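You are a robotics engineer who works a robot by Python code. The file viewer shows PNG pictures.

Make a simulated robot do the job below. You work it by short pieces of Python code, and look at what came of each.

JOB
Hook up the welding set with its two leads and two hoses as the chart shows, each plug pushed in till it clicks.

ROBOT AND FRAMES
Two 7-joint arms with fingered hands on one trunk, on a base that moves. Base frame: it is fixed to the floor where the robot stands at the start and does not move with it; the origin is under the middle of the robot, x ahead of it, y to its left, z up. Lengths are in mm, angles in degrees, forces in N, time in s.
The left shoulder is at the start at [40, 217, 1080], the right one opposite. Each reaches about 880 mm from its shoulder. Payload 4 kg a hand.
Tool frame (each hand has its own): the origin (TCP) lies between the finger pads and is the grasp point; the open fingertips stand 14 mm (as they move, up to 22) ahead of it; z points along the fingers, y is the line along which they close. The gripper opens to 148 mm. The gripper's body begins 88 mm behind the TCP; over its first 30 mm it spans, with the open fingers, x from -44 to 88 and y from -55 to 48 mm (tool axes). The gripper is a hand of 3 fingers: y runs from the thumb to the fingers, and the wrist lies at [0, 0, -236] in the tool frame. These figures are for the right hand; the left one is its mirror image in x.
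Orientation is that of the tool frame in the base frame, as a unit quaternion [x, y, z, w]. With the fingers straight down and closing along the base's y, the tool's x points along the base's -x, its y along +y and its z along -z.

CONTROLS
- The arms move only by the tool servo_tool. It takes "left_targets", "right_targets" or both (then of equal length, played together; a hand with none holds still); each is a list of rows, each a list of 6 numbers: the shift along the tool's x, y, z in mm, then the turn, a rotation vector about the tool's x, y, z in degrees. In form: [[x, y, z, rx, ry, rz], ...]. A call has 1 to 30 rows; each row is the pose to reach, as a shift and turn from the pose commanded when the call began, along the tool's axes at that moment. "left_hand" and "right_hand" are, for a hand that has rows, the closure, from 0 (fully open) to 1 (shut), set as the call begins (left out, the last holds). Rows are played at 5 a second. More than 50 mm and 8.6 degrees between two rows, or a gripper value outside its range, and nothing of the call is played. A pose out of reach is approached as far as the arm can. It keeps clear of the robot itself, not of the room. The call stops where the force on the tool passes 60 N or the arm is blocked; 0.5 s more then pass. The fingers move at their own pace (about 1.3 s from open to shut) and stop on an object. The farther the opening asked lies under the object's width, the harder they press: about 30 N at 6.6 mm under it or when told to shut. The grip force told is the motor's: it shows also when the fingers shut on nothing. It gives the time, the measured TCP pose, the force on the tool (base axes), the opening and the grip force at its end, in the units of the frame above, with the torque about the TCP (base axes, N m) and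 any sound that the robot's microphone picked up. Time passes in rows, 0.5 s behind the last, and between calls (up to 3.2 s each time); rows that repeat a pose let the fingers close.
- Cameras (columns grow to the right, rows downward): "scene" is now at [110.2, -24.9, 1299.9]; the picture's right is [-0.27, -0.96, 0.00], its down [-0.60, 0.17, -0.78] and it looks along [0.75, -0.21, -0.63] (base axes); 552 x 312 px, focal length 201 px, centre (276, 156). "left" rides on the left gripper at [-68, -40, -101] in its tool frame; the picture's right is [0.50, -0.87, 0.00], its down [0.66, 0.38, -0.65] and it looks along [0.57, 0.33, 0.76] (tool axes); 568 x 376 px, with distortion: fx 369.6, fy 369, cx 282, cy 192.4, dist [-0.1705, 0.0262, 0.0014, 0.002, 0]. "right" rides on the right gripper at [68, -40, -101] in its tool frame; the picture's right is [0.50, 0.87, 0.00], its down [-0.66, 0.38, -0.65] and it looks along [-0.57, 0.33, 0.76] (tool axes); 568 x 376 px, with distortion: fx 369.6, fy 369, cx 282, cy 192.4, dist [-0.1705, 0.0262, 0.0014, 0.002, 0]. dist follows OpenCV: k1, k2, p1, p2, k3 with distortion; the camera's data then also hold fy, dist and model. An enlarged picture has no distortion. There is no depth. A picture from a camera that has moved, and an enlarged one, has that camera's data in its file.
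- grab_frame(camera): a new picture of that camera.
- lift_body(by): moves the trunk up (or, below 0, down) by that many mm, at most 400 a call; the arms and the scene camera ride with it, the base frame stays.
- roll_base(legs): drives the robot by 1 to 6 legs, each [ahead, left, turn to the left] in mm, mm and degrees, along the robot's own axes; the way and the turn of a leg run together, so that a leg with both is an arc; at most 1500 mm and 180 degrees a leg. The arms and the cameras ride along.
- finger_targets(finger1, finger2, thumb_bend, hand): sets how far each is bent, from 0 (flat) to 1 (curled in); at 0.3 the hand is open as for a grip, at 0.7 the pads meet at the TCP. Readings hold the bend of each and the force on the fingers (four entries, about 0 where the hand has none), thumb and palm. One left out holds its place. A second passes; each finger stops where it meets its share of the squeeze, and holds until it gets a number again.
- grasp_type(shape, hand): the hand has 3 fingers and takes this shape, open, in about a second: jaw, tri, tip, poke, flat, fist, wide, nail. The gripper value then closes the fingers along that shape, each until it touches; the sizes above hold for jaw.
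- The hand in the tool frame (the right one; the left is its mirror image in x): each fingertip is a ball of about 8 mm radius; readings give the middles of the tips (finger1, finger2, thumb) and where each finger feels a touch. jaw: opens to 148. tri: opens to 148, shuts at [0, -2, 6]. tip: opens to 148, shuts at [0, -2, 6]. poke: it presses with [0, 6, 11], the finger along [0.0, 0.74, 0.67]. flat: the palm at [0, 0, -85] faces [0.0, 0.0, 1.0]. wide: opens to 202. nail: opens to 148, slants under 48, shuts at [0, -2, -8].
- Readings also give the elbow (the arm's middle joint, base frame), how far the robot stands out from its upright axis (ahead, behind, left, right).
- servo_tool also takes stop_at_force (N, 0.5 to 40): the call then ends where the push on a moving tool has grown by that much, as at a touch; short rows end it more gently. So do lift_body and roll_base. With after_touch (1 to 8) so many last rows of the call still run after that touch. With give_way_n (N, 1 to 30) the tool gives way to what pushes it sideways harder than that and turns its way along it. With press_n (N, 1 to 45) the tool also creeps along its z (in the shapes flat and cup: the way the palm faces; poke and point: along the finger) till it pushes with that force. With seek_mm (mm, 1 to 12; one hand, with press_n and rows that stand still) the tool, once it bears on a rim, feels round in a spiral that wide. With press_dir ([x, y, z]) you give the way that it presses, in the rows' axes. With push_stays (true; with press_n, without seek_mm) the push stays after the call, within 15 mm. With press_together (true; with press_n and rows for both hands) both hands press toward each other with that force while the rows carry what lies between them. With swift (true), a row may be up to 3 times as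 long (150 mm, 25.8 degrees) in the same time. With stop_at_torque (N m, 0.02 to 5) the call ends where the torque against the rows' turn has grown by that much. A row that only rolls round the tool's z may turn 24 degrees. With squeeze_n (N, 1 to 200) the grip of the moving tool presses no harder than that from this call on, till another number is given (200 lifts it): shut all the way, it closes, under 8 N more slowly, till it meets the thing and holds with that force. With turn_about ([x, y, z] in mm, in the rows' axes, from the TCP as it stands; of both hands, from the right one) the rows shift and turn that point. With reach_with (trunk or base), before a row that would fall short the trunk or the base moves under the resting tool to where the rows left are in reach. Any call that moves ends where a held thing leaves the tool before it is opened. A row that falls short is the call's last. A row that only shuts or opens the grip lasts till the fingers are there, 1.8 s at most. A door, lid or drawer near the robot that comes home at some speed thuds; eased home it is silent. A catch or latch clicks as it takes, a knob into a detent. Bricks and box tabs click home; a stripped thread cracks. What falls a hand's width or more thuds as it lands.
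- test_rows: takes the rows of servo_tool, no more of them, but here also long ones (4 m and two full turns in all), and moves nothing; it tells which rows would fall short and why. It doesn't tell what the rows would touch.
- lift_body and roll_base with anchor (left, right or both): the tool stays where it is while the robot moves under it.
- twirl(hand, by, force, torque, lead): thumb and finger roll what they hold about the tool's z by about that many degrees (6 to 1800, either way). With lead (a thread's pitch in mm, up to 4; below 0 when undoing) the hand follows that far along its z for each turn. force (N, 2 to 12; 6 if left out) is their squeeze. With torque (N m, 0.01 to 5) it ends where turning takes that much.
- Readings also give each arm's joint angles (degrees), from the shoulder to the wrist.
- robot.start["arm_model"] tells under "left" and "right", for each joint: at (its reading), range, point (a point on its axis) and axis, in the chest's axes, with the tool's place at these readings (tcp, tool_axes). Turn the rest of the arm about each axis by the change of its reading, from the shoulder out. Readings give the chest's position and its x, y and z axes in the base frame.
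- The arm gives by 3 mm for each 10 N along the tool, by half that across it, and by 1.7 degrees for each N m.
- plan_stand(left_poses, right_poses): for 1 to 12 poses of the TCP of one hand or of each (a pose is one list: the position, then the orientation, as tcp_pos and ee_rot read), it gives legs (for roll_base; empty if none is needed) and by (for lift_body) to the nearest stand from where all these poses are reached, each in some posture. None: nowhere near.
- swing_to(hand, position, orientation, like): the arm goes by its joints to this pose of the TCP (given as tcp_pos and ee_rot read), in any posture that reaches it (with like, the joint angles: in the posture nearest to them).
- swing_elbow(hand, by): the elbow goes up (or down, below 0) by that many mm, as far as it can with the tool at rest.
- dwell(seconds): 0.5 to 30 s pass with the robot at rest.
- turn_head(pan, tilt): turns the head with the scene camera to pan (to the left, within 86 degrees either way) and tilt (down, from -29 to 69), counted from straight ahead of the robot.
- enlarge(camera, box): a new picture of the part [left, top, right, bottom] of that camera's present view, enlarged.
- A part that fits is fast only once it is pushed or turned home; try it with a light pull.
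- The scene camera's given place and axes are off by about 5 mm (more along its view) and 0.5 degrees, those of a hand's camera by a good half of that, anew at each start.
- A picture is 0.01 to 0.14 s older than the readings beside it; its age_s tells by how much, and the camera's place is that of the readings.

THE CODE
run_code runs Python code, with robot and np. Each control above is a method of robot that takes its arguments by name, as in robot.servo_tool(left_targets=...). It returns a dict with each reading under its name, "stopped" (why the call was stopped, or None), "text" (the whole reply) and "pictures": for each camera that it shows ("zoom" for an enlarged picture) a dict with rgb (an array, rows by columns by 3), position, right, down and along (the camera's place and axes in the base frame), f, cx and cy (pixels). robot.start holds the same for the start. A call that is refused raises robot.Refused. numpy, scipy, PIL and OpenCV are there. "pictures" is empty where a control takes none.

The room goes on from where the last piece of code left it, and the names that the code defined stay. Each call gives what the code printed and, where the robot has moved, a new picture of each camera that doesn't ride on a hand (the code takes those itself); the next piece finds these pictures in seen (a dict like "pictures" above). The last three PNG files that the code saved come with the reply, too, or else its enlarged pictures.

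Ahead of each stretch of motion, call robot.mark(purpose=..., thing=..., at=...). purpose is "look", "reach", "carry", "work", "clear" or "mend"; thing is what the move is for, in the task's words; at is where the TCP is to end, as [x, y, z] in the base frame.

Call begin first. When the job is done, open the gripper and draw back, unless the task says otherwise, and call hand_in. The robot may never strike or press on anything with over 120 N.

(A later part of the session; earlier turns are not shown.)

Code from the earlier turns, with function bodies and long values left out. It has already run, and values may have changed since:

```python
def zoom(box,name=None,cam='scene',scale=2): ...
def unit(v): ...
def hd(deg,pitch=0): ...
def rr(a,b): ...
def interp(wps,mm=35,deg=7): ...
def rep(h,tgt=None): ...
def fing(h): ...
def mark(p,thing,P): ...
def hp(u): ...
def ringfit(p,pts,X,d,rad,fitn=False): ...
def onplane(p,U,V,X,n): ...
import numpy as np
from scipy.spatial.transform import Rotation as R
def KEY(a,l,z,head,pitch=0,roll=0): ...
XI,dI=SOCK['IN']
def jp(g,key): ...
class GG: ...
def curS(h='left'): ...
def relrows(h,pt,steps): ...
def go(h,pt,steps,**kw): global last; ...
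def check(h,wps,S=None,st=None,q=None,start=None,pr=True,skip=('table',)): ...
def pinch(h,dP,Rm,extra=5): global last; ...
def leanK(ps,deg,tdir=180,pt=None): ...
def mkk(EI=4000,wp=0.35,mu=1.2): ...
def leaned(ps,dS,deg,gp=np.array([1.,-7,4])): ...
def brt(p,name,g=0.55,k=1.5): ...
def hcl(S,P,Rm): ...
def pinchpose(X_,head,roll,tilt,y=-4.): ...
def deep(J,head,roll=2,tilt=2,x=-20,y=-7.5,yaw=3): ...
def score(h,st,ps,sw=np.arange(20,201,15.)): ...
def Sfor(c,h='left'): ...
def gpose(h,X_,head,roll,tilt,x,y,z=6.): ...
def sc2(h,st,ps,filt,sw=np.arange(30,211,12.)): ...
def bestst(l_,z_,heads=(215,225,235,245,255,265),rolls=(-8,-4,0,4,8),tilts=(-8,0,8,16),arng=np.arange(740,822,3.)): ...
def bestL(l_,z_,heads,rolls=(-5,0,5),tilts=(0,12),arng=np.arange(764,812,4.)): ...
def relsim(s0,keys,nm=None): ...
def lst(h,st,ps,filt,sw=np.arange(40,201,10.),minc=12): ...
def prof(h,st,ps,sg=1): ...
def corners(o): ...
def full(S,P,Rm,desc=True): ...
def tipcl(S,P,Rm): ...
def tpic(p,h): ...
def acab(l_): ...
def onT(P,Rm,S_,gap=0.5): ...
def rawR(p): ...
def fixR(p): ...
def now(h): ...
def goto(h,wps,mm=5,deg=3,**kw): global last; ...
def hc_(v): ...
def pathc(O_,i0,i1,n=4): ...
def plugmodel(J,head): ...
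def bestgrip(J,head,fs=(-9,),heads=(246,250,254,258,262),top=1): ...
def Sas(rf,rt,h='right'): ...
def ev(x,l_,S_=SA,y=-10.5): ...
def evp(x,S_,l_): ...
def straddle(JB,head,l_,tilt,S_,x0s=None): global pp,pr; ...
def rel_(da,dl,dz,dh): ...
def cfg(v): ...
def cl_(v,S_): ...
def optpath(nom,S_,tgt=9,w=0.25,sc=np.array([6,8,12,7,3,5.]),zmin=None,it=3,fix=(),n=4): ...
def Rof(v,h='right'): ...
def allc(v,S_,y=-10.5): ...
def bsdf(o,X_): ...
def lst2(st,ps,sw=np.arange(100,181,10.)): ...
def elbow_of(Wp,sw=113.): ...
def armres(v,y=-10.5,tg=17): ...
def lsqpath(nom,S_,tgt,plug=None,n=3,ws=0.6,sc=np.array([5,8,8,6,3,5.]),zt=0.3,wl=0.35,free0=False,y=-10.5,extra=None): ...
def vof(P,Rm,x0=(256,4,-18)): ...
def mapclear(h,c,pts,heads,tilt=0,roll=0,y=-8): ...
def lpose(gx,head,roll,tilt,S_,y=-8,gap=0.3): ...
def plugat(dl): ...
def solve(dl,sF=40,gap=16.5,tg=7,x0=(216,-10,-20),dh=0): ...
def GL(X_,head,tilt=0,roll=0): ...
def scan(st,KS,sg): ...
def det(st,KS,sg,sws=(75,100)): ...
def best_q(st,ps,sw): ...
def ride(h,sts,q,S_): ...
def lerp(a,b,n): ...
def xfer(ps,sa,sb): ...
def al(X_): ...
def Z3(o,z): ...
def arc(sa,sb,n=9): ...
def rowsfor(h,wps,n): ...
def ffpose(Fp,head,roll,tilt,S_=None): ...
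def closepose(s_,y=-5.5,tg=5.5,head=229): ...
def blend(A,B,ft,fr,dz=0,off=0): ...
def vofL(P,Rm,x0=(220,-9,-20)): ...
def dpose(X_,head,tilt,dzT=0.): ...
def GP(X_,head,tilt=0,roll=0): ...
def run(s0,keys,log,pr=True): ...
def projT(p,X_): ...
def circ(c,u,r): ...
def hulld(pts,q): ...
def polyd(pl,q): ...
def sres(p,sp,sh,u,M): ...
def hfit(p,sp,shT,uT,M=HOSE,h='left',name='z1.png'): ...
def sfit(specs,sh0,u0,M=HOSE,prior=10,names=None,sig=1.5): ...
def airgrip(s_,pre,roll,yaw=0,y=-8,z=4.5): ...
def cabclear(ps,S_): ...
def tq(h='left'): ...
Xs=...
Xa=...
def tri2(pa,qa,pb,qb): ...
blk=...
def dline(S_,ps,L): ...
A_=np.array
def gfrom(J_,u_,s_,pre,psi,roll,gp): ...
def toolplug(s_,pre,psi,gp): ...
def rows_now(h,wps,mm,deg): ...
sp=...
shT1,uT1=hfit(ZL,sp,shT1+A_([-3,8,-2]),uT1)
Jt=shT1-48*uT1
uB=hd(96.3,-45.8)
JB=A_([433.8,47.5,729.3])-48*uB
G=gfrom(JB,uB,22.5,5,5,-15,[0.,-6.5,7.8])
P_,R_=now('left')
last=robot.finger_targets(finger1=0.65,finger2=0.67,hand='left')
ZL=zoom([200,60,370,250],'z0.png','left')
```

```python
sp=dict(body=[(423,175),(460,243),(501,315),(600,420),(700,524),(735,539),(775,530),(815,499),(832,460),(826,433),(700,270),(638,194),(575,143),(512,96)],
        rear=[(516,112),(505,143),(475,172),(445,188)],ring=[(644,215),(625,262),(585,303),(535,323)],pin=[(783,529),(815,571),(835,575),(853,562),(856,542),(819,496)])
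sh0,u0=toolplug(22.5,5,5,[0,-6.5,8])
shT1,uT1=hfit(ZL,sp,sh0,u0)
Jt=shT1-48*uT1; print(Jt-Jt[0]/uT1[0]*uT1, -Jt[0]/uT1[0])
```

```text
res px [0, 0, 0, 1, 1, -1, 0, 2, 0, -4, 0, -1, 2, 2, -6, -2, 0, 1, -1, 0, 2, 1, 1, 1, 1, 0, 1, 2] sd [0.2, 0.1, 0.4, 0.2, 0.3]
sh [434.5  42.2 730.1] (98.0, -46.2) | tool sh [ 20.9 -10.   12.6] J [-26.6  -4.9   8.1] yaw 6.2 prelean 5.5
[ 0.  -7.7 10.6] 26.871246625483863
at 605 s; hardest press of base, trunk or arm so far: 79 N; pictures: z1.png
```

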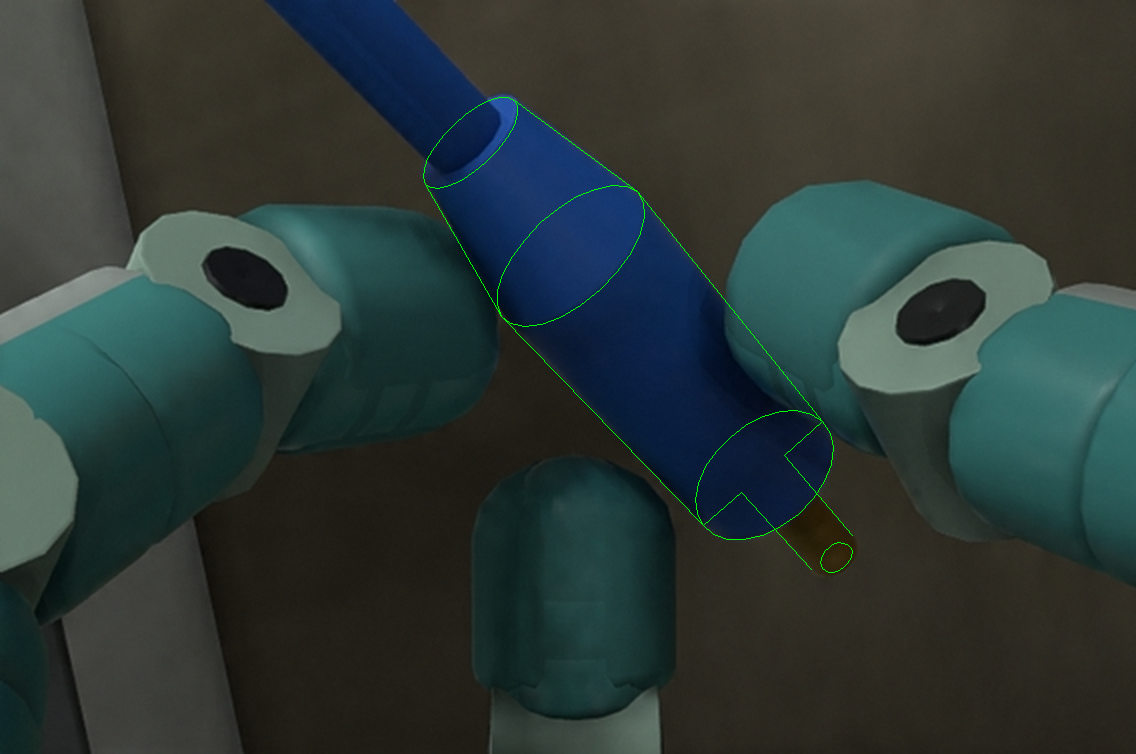

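```python
P_,R_=now('left')
goto('left',[(P_+R_@A_([-4.0,-1.0,2.8]),R_)],mm=2,hold=2)
ZL0=zoom([200,60,370,250],'z2.png','left')
print(last['left_fingertips'])
```

```text
left stop None t 606.3 P [440.   31.4 753.1] F [-0.8 -0.1 -0.4] T [-0.  0. -0.] q [ 21.  53. -33.  31. 145. -96. -30.] sw 88 elbow [ 245.  -29. 1085.] 
  >> left_mean force: [0.24, 0.0, 0.48]
  >> right_mean force: [0.1, -0.15, -0.25]
  >> left joints allow a turn about the tool's z of: [150.0, -200.0]
  >> hardest press of base, trunk or arm so far: 79 N
  >> stops so far: 2
left tips [[-15.0, 9.2, 5.9], [12.4, 7.2, 6.6], [0.4, -24.3, 5.9]] bend [0.65, 0.67, 0.61] ff [0.1, 0.0, 0.1, 0.0, 0.1, 0.0] w 21.1 gf 0.1
[[-15.0, 9.2, 5.9], [12.4, 7.2, 6.6], [0.4, -24.3, 5.9]]
at 606 s; hardest press of base, trunk or arm so far: 79 N; pictures: scene, z2.png
```

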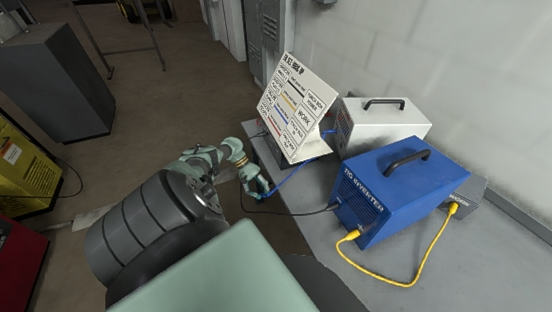

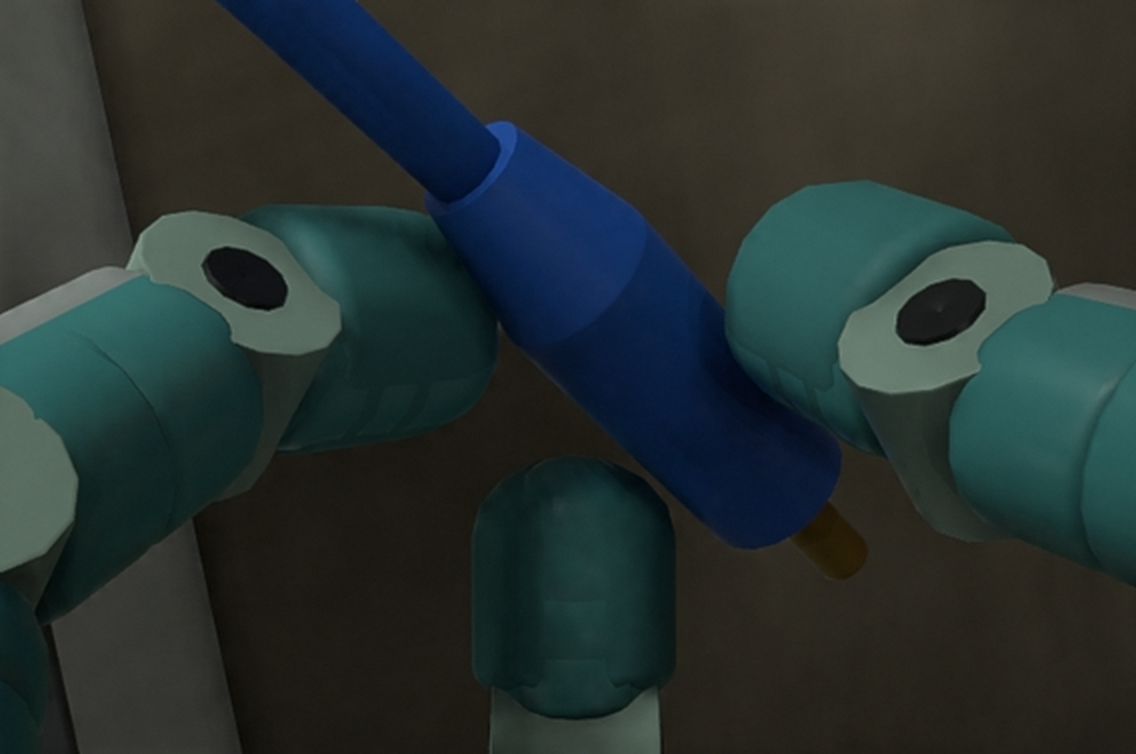

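```python
sp=dict(body=[(426,200),(465,268),(507,337),(610,437),(715,536),(748,548),(790,535),(828,500),(841,465),(832,437),(705,290),(641,214),(578,166),(510,122)],
        rear=[(517,137),(506,168),(478,197),(447,213)],ring=[(647,235),(628,283),(588,324),(540,344)],pin=[(793,535),(828,575),(846,578),(864,564),(866,545),(829,502)])
shT1,uT1=hfit(ZL0,sp,shT1+A_([2,0,-1]),uT1)
Jt=shT1-48*uT1; print(Jt-Jt[0]/uT1[0]*uT1, -Jt[0]/uT1[0])
```

```text
res px [0, 0, 1, 1, 0, 0, 0, 1, 1, -4, -3, -1, 2, 0, -6, -3, 0, 0, -1, 0, 1, 1, 0, 1, 0, 1, 0, 2] sd [0.2, 0.1, 0.4, 0.2, 0.3]
sh [433.5  38.6 728. ] (99.8, -47.5) | tool sh [ 22.4 -10.3  12.9] J [-24.8  -3.9   7.5] yaw 7.8 prelean 6.4
[ 0.  -7.3 10.3] 25.211407779405985
at 606 s; hardest press of base, trunk or arm so far: 79 N; pictures: z1.png
```

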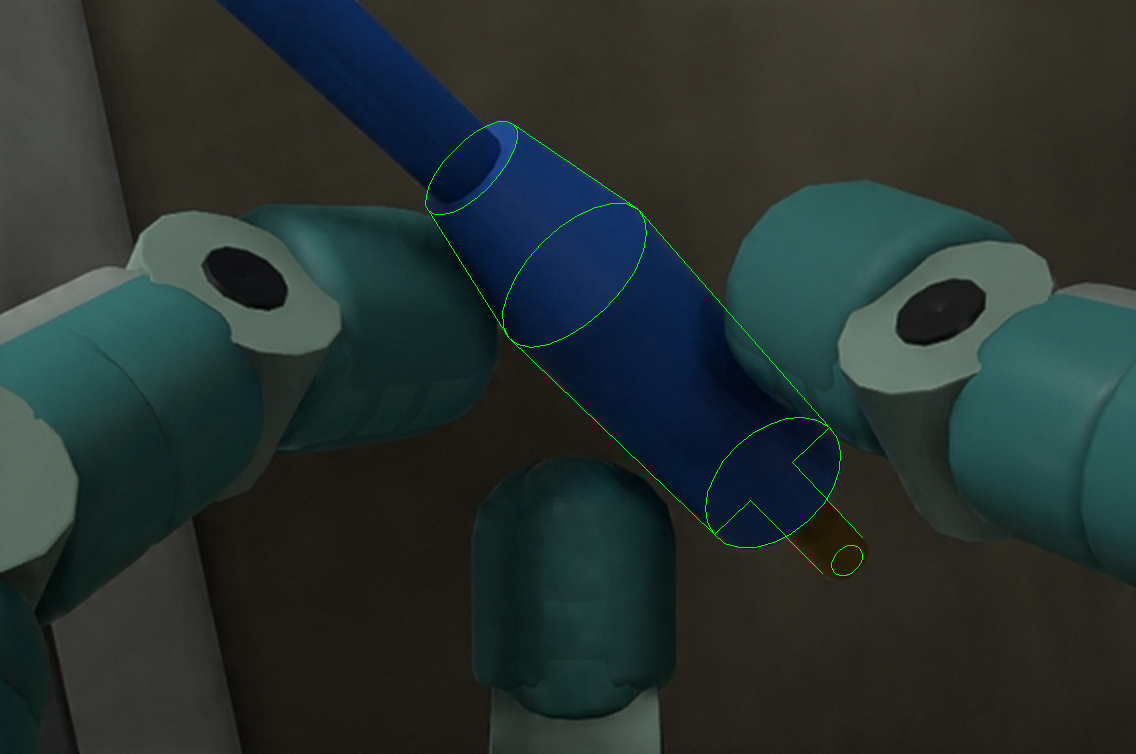

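```python
P_,R_=now('left')
goto('left',[(P_+R_@A_([0.5,3.0,0.]),R_),(P_+R_@A_([2.5,3.2,-1.5]),R_)],mm=3.2,hold=3)
ZL0=zoom([200,60,370,250],'z2.png','left')
```

```text
left stop None t 607.3 P [442.2  34.8 754.2] F [ 0.1 -0.3 -0.5] T [-0.  0.  0.] q [ 23.  52. -33.  28. 144. -98. -30.] sw 87 elbow [ 255.  -27. 1082.] 
  >> left_mean force: [-0.34, 0.37, 0.14]
  >> right_mean force: [-0.2, 0.34, 0.31]
  >> left joints allow a turn about the tool's z of: [140.0, -200.0]
  >> hardest press of base, trunk or arm so far: 79 N
  >> stops so far: 2
left tips [[-15.0, 9.2, 5.9], [12.4, 7.2, 6.6], [0.4, -24.3, 5.9]] bend [0.65, 0.67, 0.61] ff [0.0, 0.0, 0.1, 0.1, 0.0, 0.0] w 21.1 gf 0.2
at 607 s; hardest press of base, trunk or arm so far: 79 N; pictures: scene, z2.png
```

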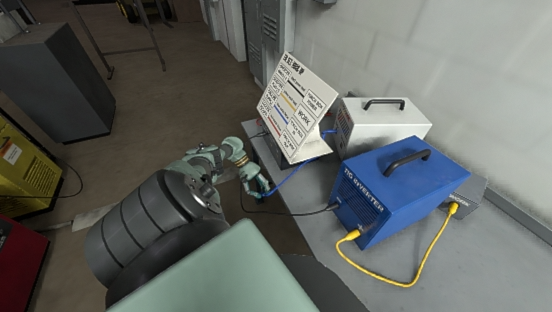

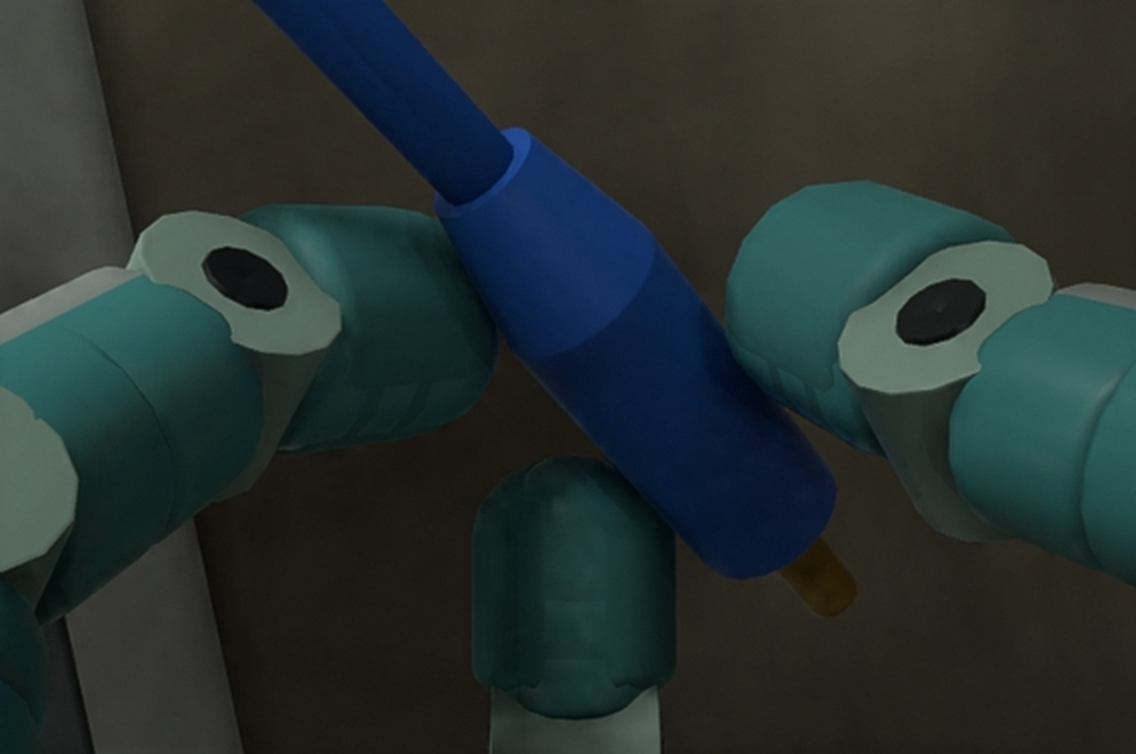

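```python
sp=dict(body=[(434,203),(468,275),(503,346),(605,456),(708,566),(742,578),(785,566),(822,532),(836,498),(828,466),(730,337),(651,231),(590,178),(524,129)],
        rear=[(531,146),(519,177),(489,205),(458,218)],ring=[(654,258),(635,302),(593,342),(540,360)],pin=[(781,571),(815,612),(834,616),(853,603),(857,584),(823,538)])
shT1,uT1=hfit(ZL0,sp,shT1+A_([1,0,-3]),uT1)
Jt=shT1-48*uT1; print(Jt-Jt[0]/uT1[0]*uT1, -Jt[0]/uT1[0])
```

```text
res px [0, 0, 3, 0, -1, -1, 0, 0, -1, -2, -2, 0, 3, 1, -2, -1, 1, 1, 0, 0, 1, 2, 1, 1, 2, 1, 2, 1] sd [0.2, 0.1, 0.4, 0.2, 0.3]
sh [436.5  43.6 730.3] (95.9, -45.5) | tool sh [22.7 -9.   9. ] J [-25.   -5.2   4.8] yaw 4.6 prelean 5.0
[ 0.  -7.2  7. ] 25.137025600521458
at 607 s; hardest press of base, trunk or arm so far: 79 N; pictures: z1.png
```

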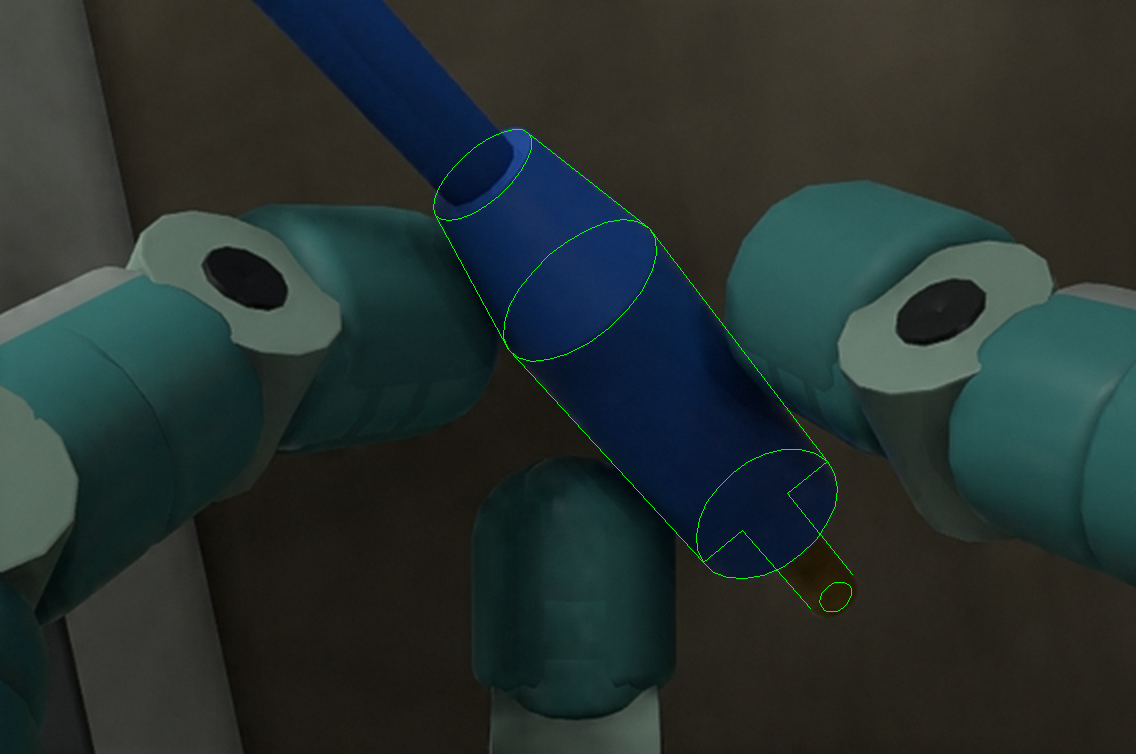

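```python
last=robot.finger_targets(thumb_bend=0.8,hand='left'); fing('left'); print(last.get('left_touch'))
ZL=zoom([200,60,370,250],'z0.png','left')
```

```text
left tips [[-16.3, 12.5, 7.6], [11.2, 13.7, 6.0], [-0.5, -11.3, 5.5]] bend [0.63, 0.65, 0.67] ff [12.8, 13.6, 0.0, 0.0, 26.7, 0.1] w 14.2 gf 26.7
[[-14.9, 8.3, 6.4], [10.3, 7.8, 7.2], [0.2, -6.0, 5.5]]
at 609 s; hardest press of base, trunk or arm so far: 79 N; pictures: scene, z0.png
```

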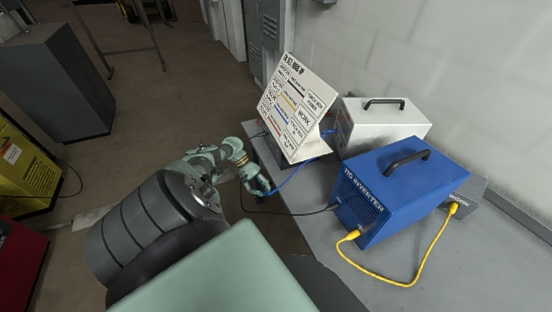

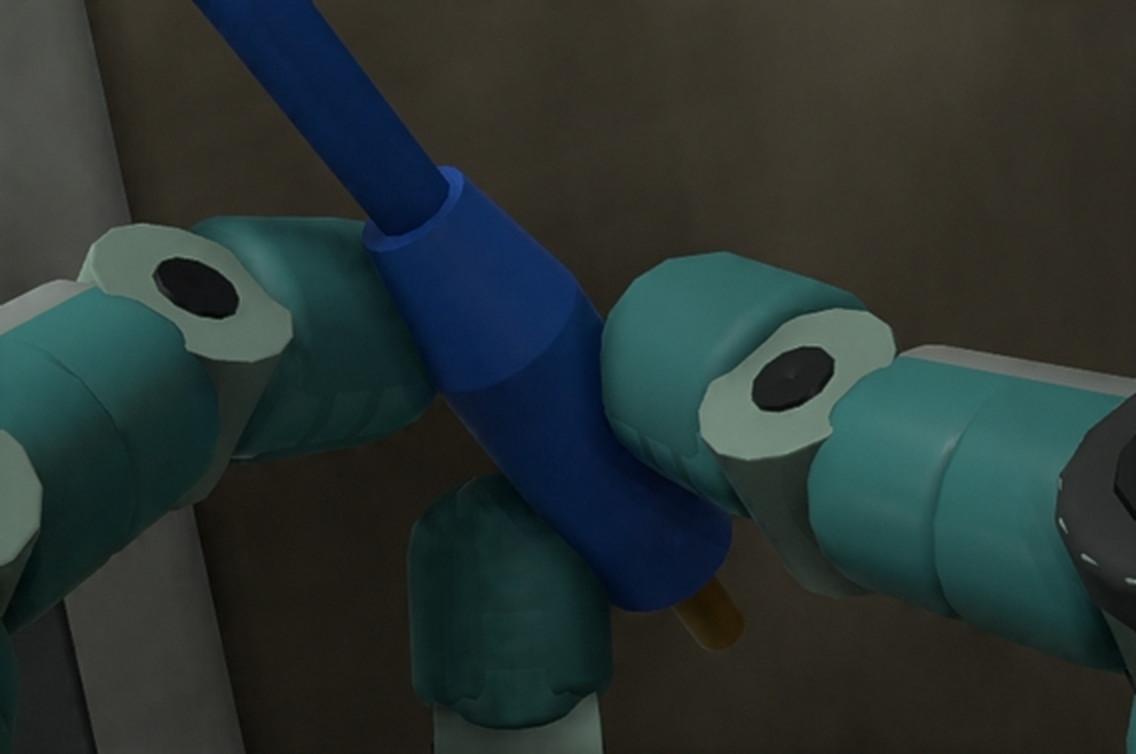

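```python
sp=dict(body=[(362,240),(398,315),(436,388),(515,490),(610,598),(642,611),(685,599),(720,568),(732,535),(604,318),(573,271),(517,220),(456,168)],
        rear=[(463,185),(452,214),(420,240),(388,252)],ring=[(578,295),(560,338),(515,376),(465,392)],pin=[(671,607),(703,647),(722,650),(741,636),(745,619),(715,578)])
shT,uT=hfit(ZL,sp,shT1+A_([0,8,1]),uT1)
Jt=shT-48*uT; g0=Jt-Jt[0]/uT[0]*uT; print(g0, -Jt[0]/uT[0])
gB=GG('left',shT,uT); SP=curS('left'); SP[[4,11,18],3]+=2
print(SP[7:14].round(1).tolist())
# depth reachable against lean
for lam in (5,10,14,18,22,26,30):
    Q=R.from_rotvec([0,np.radians(lam),0]).as_matrix()
    gt=g0-A_([0,0,2.4]); e=[((s_[:3]-gt)@A_([np.cos(np.radians(lam)),0,np.sin(np.radians(lam))]))+s_[3] for s_ in SP[:27]]
    print(lam,int(np.argmax(e)),round(max(e),1),'depth',round(64+Jt[0]/uT[0]-max(e),1))
```

```text
res px [2, 0, -1, 1, -4, -1, 0, 0, -1, 1, 1, 1, 0, 1, 0, 1, 0, 0, -2, 3, 1, 0, 0, 1, 1, 0, 1] sd [0.3, 0.1, 0.5, 0.2, 0.3]
sh [448.   45.5 732.5] (87.2, -44.6) | tool sh [22.6  2.6 10. ] J [-25.1   1.4   5. ] yaw -1.5 prelean 6.0
[0.  2.  7.6] 25.262307325983848
[[14.3, 8.3, 6.0, 8.0], [20.0, 11.6, -1.1, 8.5], [25.7, 14.8, -8.2, 9.0], [32.6, 18.8, -23.3, 9.5], [39.5, 22.8, -38.3, 12.5], [37.1, 21.4, -63.2, 11.0], [34.6, 20.0, -88.0, 11.0]]
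5 11 48.1 depth -9.3
10 11 43.8 depth -5.1
14 11 40.3 depth -1.6
18 11 36.6 depth 2.1
22 11 32.8 depth 5.9
26 11 28.9 depth 9.8
30 11 25.0 depth 13.8
at 609 s; hardest press of base, trunk or arm so far: 79 N; pictures: z1.png
```

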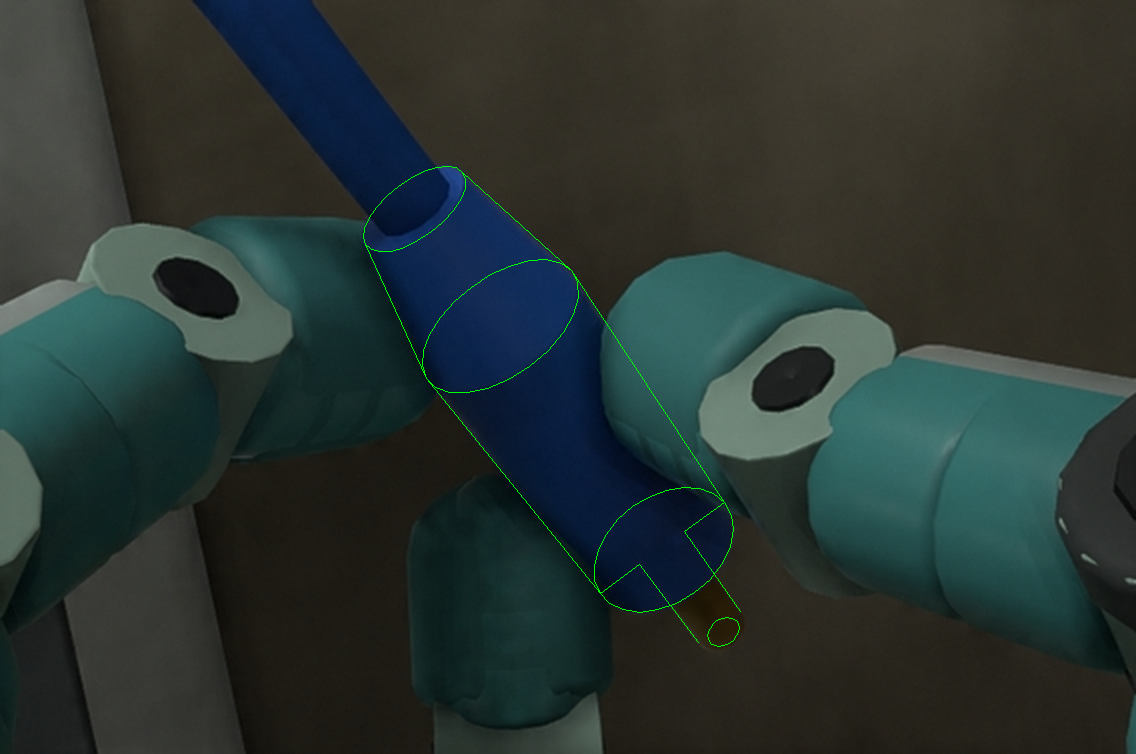

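```python
uN=hd(-2.7,15); Jn=Xa-7*dI-64*uN
keys=[KEY(446,45,835,70,-14,-8),KEY(462,95,850,28,6,0),KEY(*Jn,-2.7,15,0)]
wps=[jp(gB,k) for k in keys]; P0,R0=now('left')
print([(w[0].round(0), round(rr(a[1],w[1]))) for a,w in zip([(P0,R0)]+wps[:-1],wps)])
o=check('left',wps,S=SP,skip=()); print(min(dline(SP,p,blk) for p in interp([(P0,R0)]+wps,15,15)))
rws=rows_now('left',wps,12,6); print(len(rws)); tr=robot.test_rows(left_targets=rws); print(tr['text'][:200])
if o['arm'][0]>15 and o['hand'][0]>4 and 'every row is in reach' in tr['text']:
    mark('carry','blue hose plug to TORCH BOX IN',wps[-1][0])
    goto('left',wps,mm=12,deg=6,hold=3); print(last.get('left_touch')); tq()
    ZL=zoom([225,75,400,265],'z0.png','left')
```

```text
[(array([452.,  70., 836.]), 40), (array([482., 108., 860.]), 47), (array([501., 118., 858.]), 32)]
check {'err': 0.3, 'arm': (110.2, 'board', 12, 4), 'hand': (13.9, 'torch', 11, 24), 'marg': 23} [ 15.  73. -34.  78. 101. -58. -96.] sw 96
(np.float64(40.4), 18)
22
every row is in reach
left fingertips at the last pose, as now bent (base frame): [[495.0, -57.0, 846.0], [518.0, -66.0, 855.0], [517.0, -39.0, 853.0]]
left stop None t 613.6 P [501.5 121.2 858. ] F [ 0.8  0.7 -0.7] T [-0.  -0.   0.1] q [ 13.  73. -32.  79. 102. -58. -97.] sw 96 elbow [ 174.   23. 1182.] 
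  >> left_mean force: [0.6, -0.08, -0.23]
  >> left_touch: [[-15.1, 7.5, 6.7], [10.0, 7.8, 8.0], [-0.1, -7.5, 5.7]]
  >> right_mean force: [0.09, 0.09, 0.46]
  >> left joints allow a turn about the tool's z of: [70.0, -270.0]
  >> hardest press of base, trunk or arm so far: 79 N
  >> stops so far: 2
left tips [[-16.3, 12.5, 7.6], [10.3, 12.6, 6.6], [-0.3, -11.6, 5.2]] bend [0.63, 0.66, 0.67] ff [13.7, 12.1, 0.0, 0.1, 26.0, 0.0] w 13.9 gf 26.3
[[-15.1, 7.5, 6.7], [10.0, 7.8, 8.0], [-0.1, -7.5, 5.7]]
F [ 0.6  0.1 -0.2] M about grip: roll 7 nose-up 13 yaw 90
at 614 s; hardest press of base, trunk or arm so far: 79 N; pictures: scene, z0.png
```

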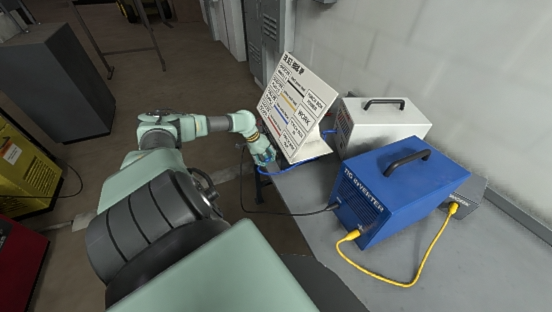

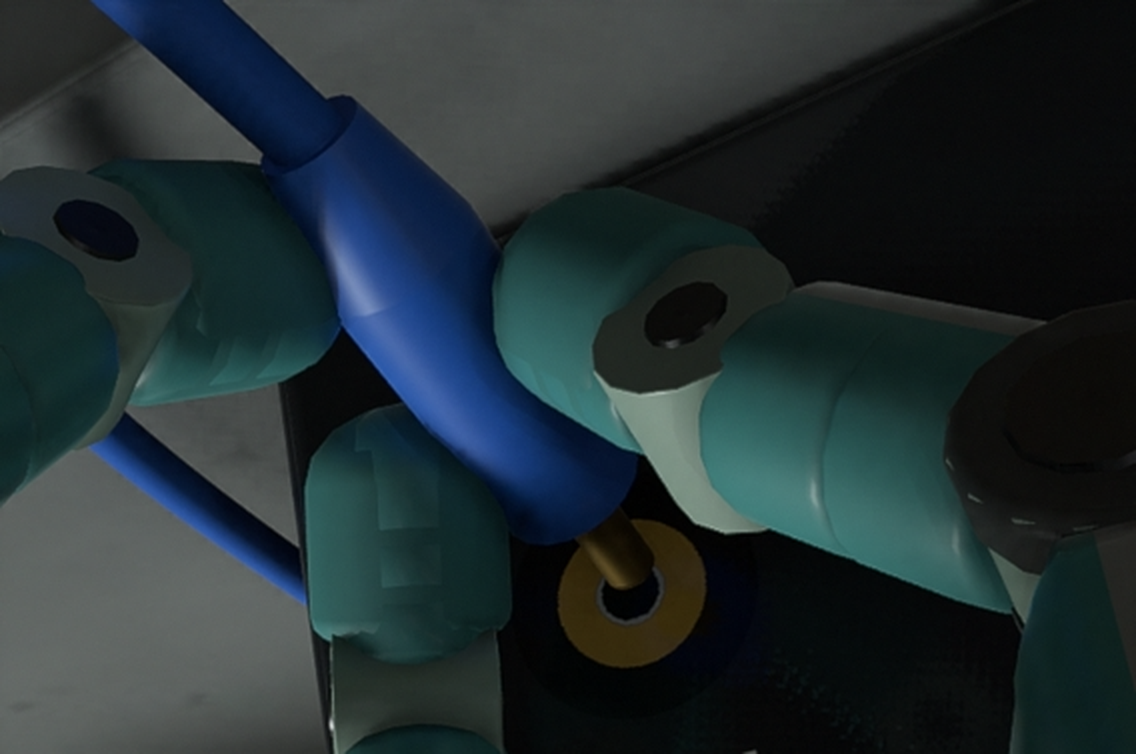

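```python
sp=dict(body=[(261,163),(303,243),(343,325),(420,425),(512,528),(545,543),(585,535),(622,503),(635,470),(499,246),(470,203),(412,150),(352,97)],
        rear=[(356,110),(343,137),(312,162),(282,174)],ring=[(370,316),(415,298)],pin=[(576,539),(610,584),(628,588),(648,577),(653,558),(619,510)])
shT,uT=hfit(ZL,sp,shT,uT)
Jt=shT-48*uT; g0=Jt-Jt[0]/uT[0]*uT; print(g0, -Jt[0]/uT[0])
pts=[(558,597),(565,630),(590,658),(622,667),(660,658),(692,627),(706,582),(698,548),(675,526),(648,519),(567,566)]
Xs2,_=ringfit(ZL,pts,Xs,dI,9.15)
Pp,Rp=tpic(ZL,'left'); tip=Pp+Rp@(shT+16*uT); u=Rp@uT; print('tip',tip,'tip-X',tip-Xs2,hp(u))
for rad,q in (('outer',[(597,597),(628,626),(663,590)]),('inner',[(602,597),(629,620),(658,590)])):
    print(rad,[round(np.linalg.norm(onplane(ZL,*k,Xs2,dI)-Xs2),2) for k in q])
```

```text
res px [0, -6, -1, 2, -5, -2, 2, 1, -1, 0, 0, 0, 0, 0, 0, -1, 1, -1, -1, 2, 0, 1, 2, 1, 3] sd [0.5, 0.2, 0.3, 0.2, 0.4]
sh [525.3 115.5 858.1] (359.8, 18.7) | tool sh [23.4  1.  10.6] J [-24.6   1.4   8.4] yaw 0.6 prelean 2.6
[0.  1.2 9.5] 24.600854186693088
ring [547.8 112.4 862. ] (357.3, 0.0) rms 0.10
tip [540.4 115.4 863.2] tip-X [-7.4  3.1  1.2] (359.8, 18.7)
outer [np.float64(4.21), np.float64(4.31), np.float64(3.96)]
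inner [np.float64(3.59), np.float64(3.59), np.float64(3.36)]
at 614 s; hardest press of base, trunk or arm so far: 79 N; pictures: z1.png
```

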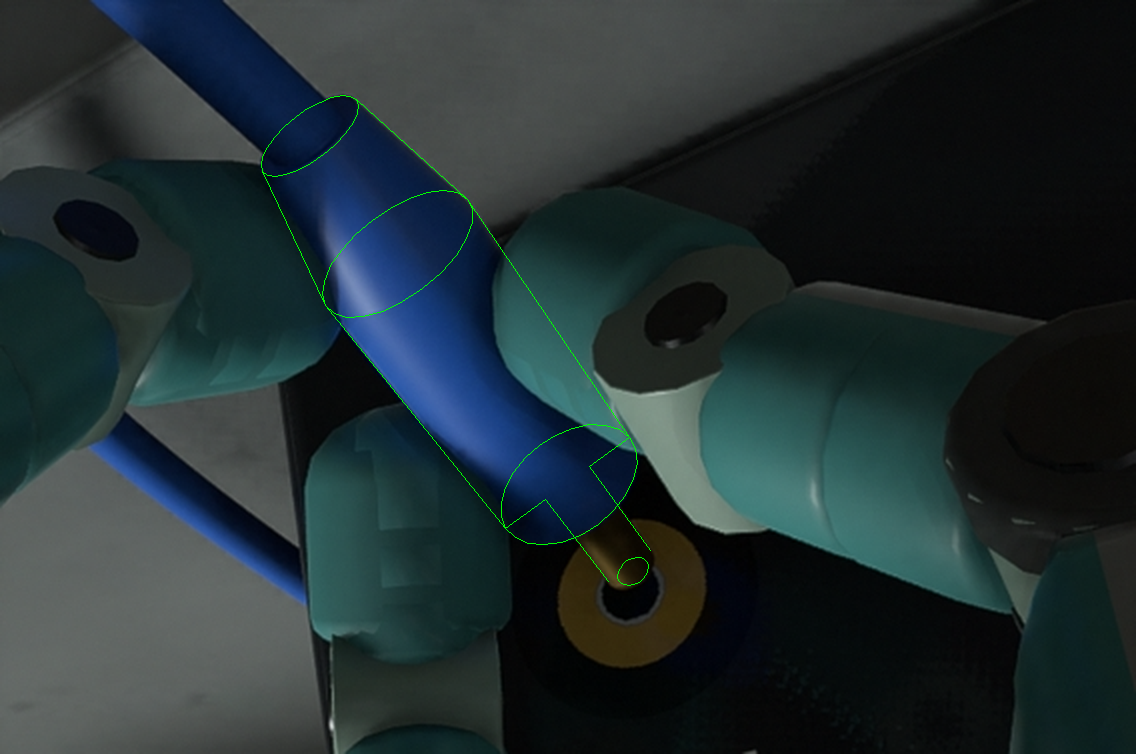

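```python
brt(ZL,'z0.png')
sp=dict(body=[(261,163),(352,338),(400,398),(455,466),(512,528),(545,543),(585,535),(622,503),(635,470),(499,246),(470,203),(412,150),(352,97)],
        rear=[(356,110),(343,137),(312,162),(282,174)],ring=[(370,316),(415,298)],pin=[(576,539),(610,584),(628,588),(648,577),(653,558),(619,510)])
shT2,uT2=hfit(ZL,sp,shT,uT)
ZP=zoom([295,175,355,240],'z2.png','left'); brt(ZP,'z2.png')
```

```text
res px [0, -1, 0, 0, -5, -2, 2, 1, -1, 0, 0, 0, 0, 0, 0, 0, 1, -1, -2, 2, 0, 1, 2, 0, 3] sd [0.4, 0.2, 0.3, 0.2, 0.4]
sh [525.1 115.5 858.2] (359.8, 18.6) | tool sh [23.3  0.9 10.4] J [-24.7   1.4   8.1] yaw 0.6 prelean 2.7
at 614 s; hardest press of base, trunk or arm so far: 79 N; pictures: z0.png, z1.png, z2.png
```

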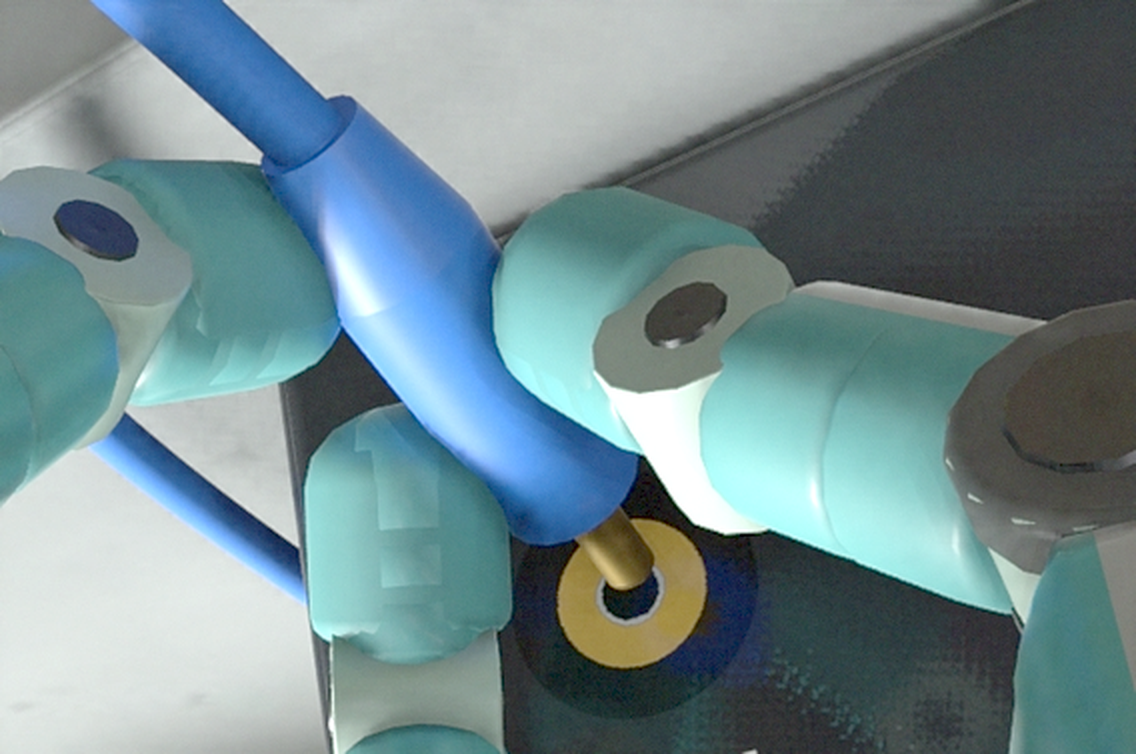

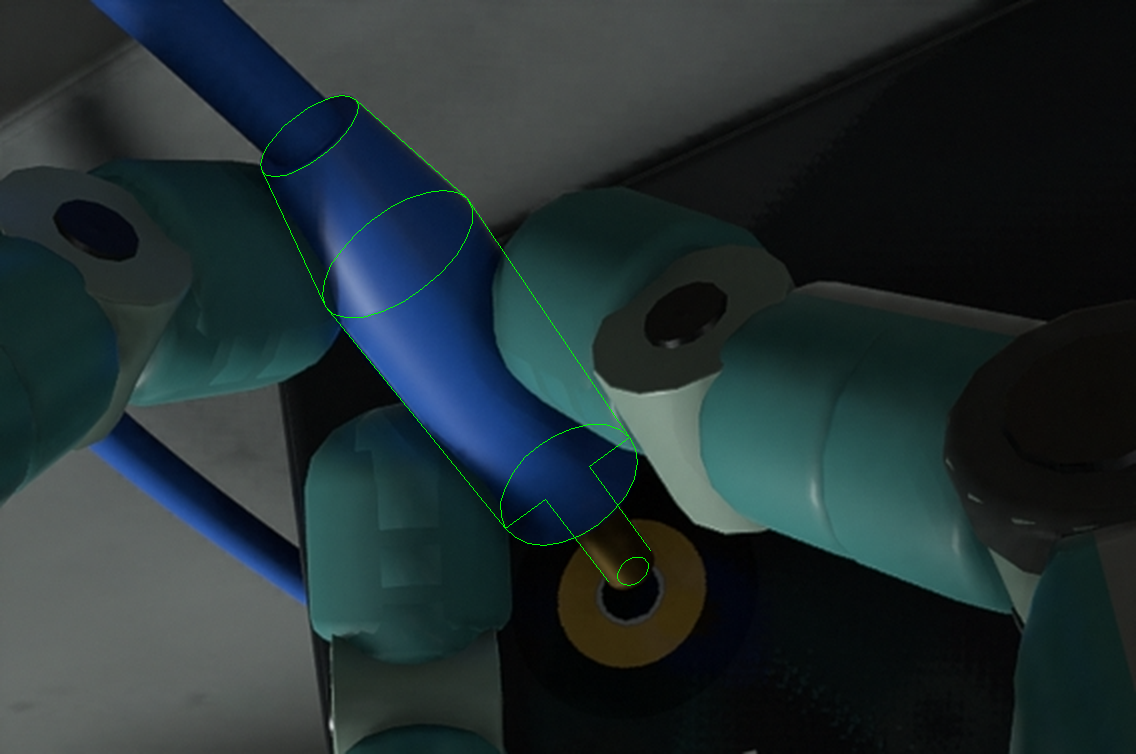

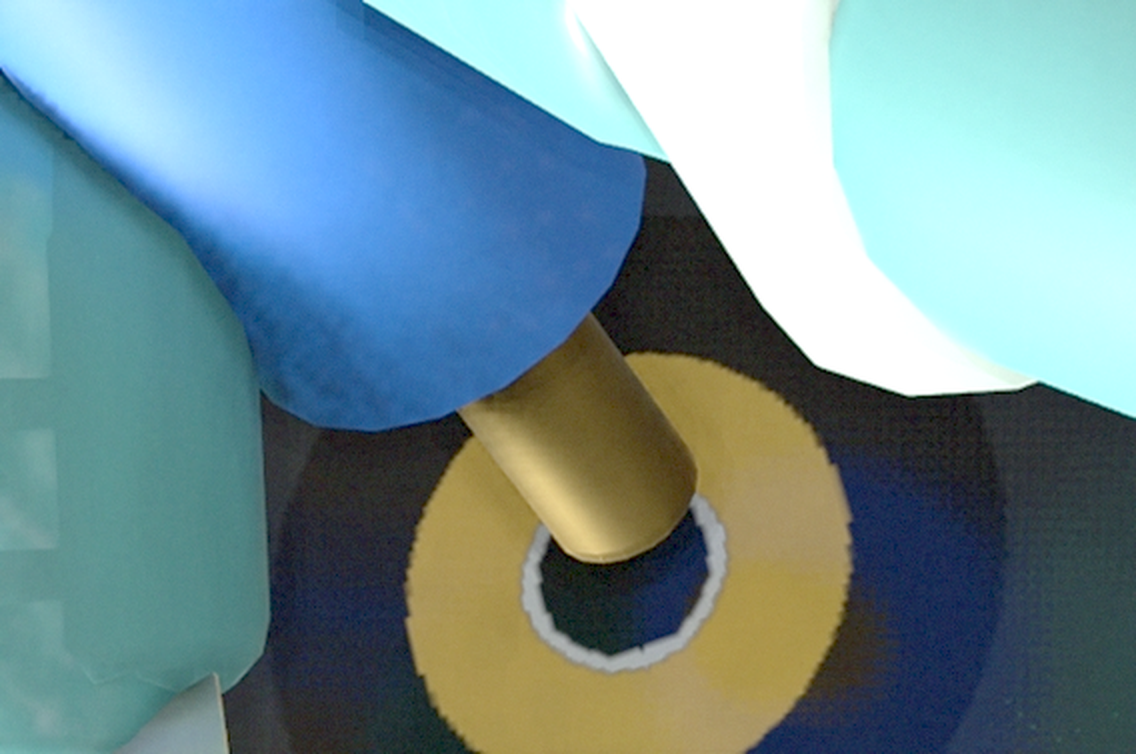

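```python
shT=shT2*0.7+A_([22.7,1.5,10.3])*0.3; uT=unit(uT2*0.6+unit(A_([1,-0.015,0.105]))*0.4); Jt=shT-48*uT; g0=Jt-Jt[0]/uT[0]*uT
tipT=shT2+16*uT2; tipT=tipT+0.3*(A_([38.5,1.2,12.2])-tipT)
Pp,Rp=tpic(ZL,'left'); P0,R0=now('left'); print(Pp,P0,rr(Rp,R0))
t=Pp+Rp@tipT-Xs2; print(t)
rv=A_([0,0,-2.5])
steps=[(-t-dI*4.5+ (t+dI*4.5)*0.5,rv*0.5),(-t-dI*4.5,rv),(-t-dI*2.5,rv),(-t-dI*1,rv),(-t+dI*0.5,rv),(-t+dI*2,rv),(-t+dI*3.2,rv),(-t+dI*3.2,rv),(-t+dI*3.2,rv)]
print(np.round(relrows('left',tipT,steps),1))
```

```text
[499.7 117.  859.4] [499.7 117.  859.4] 0.0
[-7.6  3.   0.9]
[[ 1.4  0.5  1.  -0.4 -0.   1.2]
 [ 2.7  0.9  2.1 -0.9 -0.   2.3]
 [ 4.6  1.   2.8 -0.9 -0.   2.3]
 [ 6.   1.   3.3 -0.9 -0.   2.3]
 [ 7.4  1.1  3.9 -0.9 -0.   2.3]
 [ 8.8  1.1  4.4 -0.9 -0.   2.3]
 [ 9.9  1.1  4.8 -0.9 -0.   2.3]
 [ 9.9  1.1  4.8 -0.9 -0.   2.3]
 [ 9.9  1.1  4.8 -0.9 -0.   2.3]]
at 614 s; hardest press of base, trunk or arm so far: 79 N; pictures: none, as the robot has not moved
```

```python
mark('work','blue hose plug into TORCH BOX IN',P0-t+dI*3.2)
go('left',tipT,steps,stop_at_force=5); print(last.get('left_touch')); tq()
ZL=zoom([225,75,400,265],'z0.png','left'); brt(ZL,'z0.png')
ZP=zoom([295,175,355,240],'z2.png','left'); brt(ZP,'z2.png')
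Pp,Rp=tpic(ZL,'left'); print(Pp+Rp@tipT-Xs2)
```

```text
left stop None t 615.7 P [510.2 118.3 857.3] F [-1.7 -0.2  0.4] T [ 0.  -0.1  0.1] q [ 16.  71. -32.  76. 102. -62. -99.] sw 92 elbow [ 186.   17. 1174.] 
  >> left_mean force: [-0.92, 0.74, 0.19]
  >> left_touch: [[-14.6, 8.2, 6.6], [9.5, 7.9, 7.0], [0.1, -6.8, 6.3]]
  >> right_mean force: [-0.01, -0.21, -0.01]
  >> left joints allow a turn about the tool's z of: [70.0, -270.0]
  >> hardest press of base, trunk or arm so far: 79 N
  >> stops so far: 2
left tips [[-15.9, 12.1, 6.7], [9.9, 12.8, 5.5], [0.4, -11.7, 5.1]] bend [0.63, 0.66, 0.67] ff [13.0, 12.6, 0.1, 0.0, 25.9, 0.1] w 13.8 gf 25.9
[[-14.6, 8.2, 6.6], [9.5, 7.9, 7.0], [0.1, -6.8, 6.3]]
F [-1.1  0.4  0.2] M about grip: roll 34 nose-up 77 yaw 64
[ 3.9  1.9 -0.3]
at 618 s; hardest press of base, trunk or arm so far: 79 N; pictures: scene, z0.png, z2.png
```

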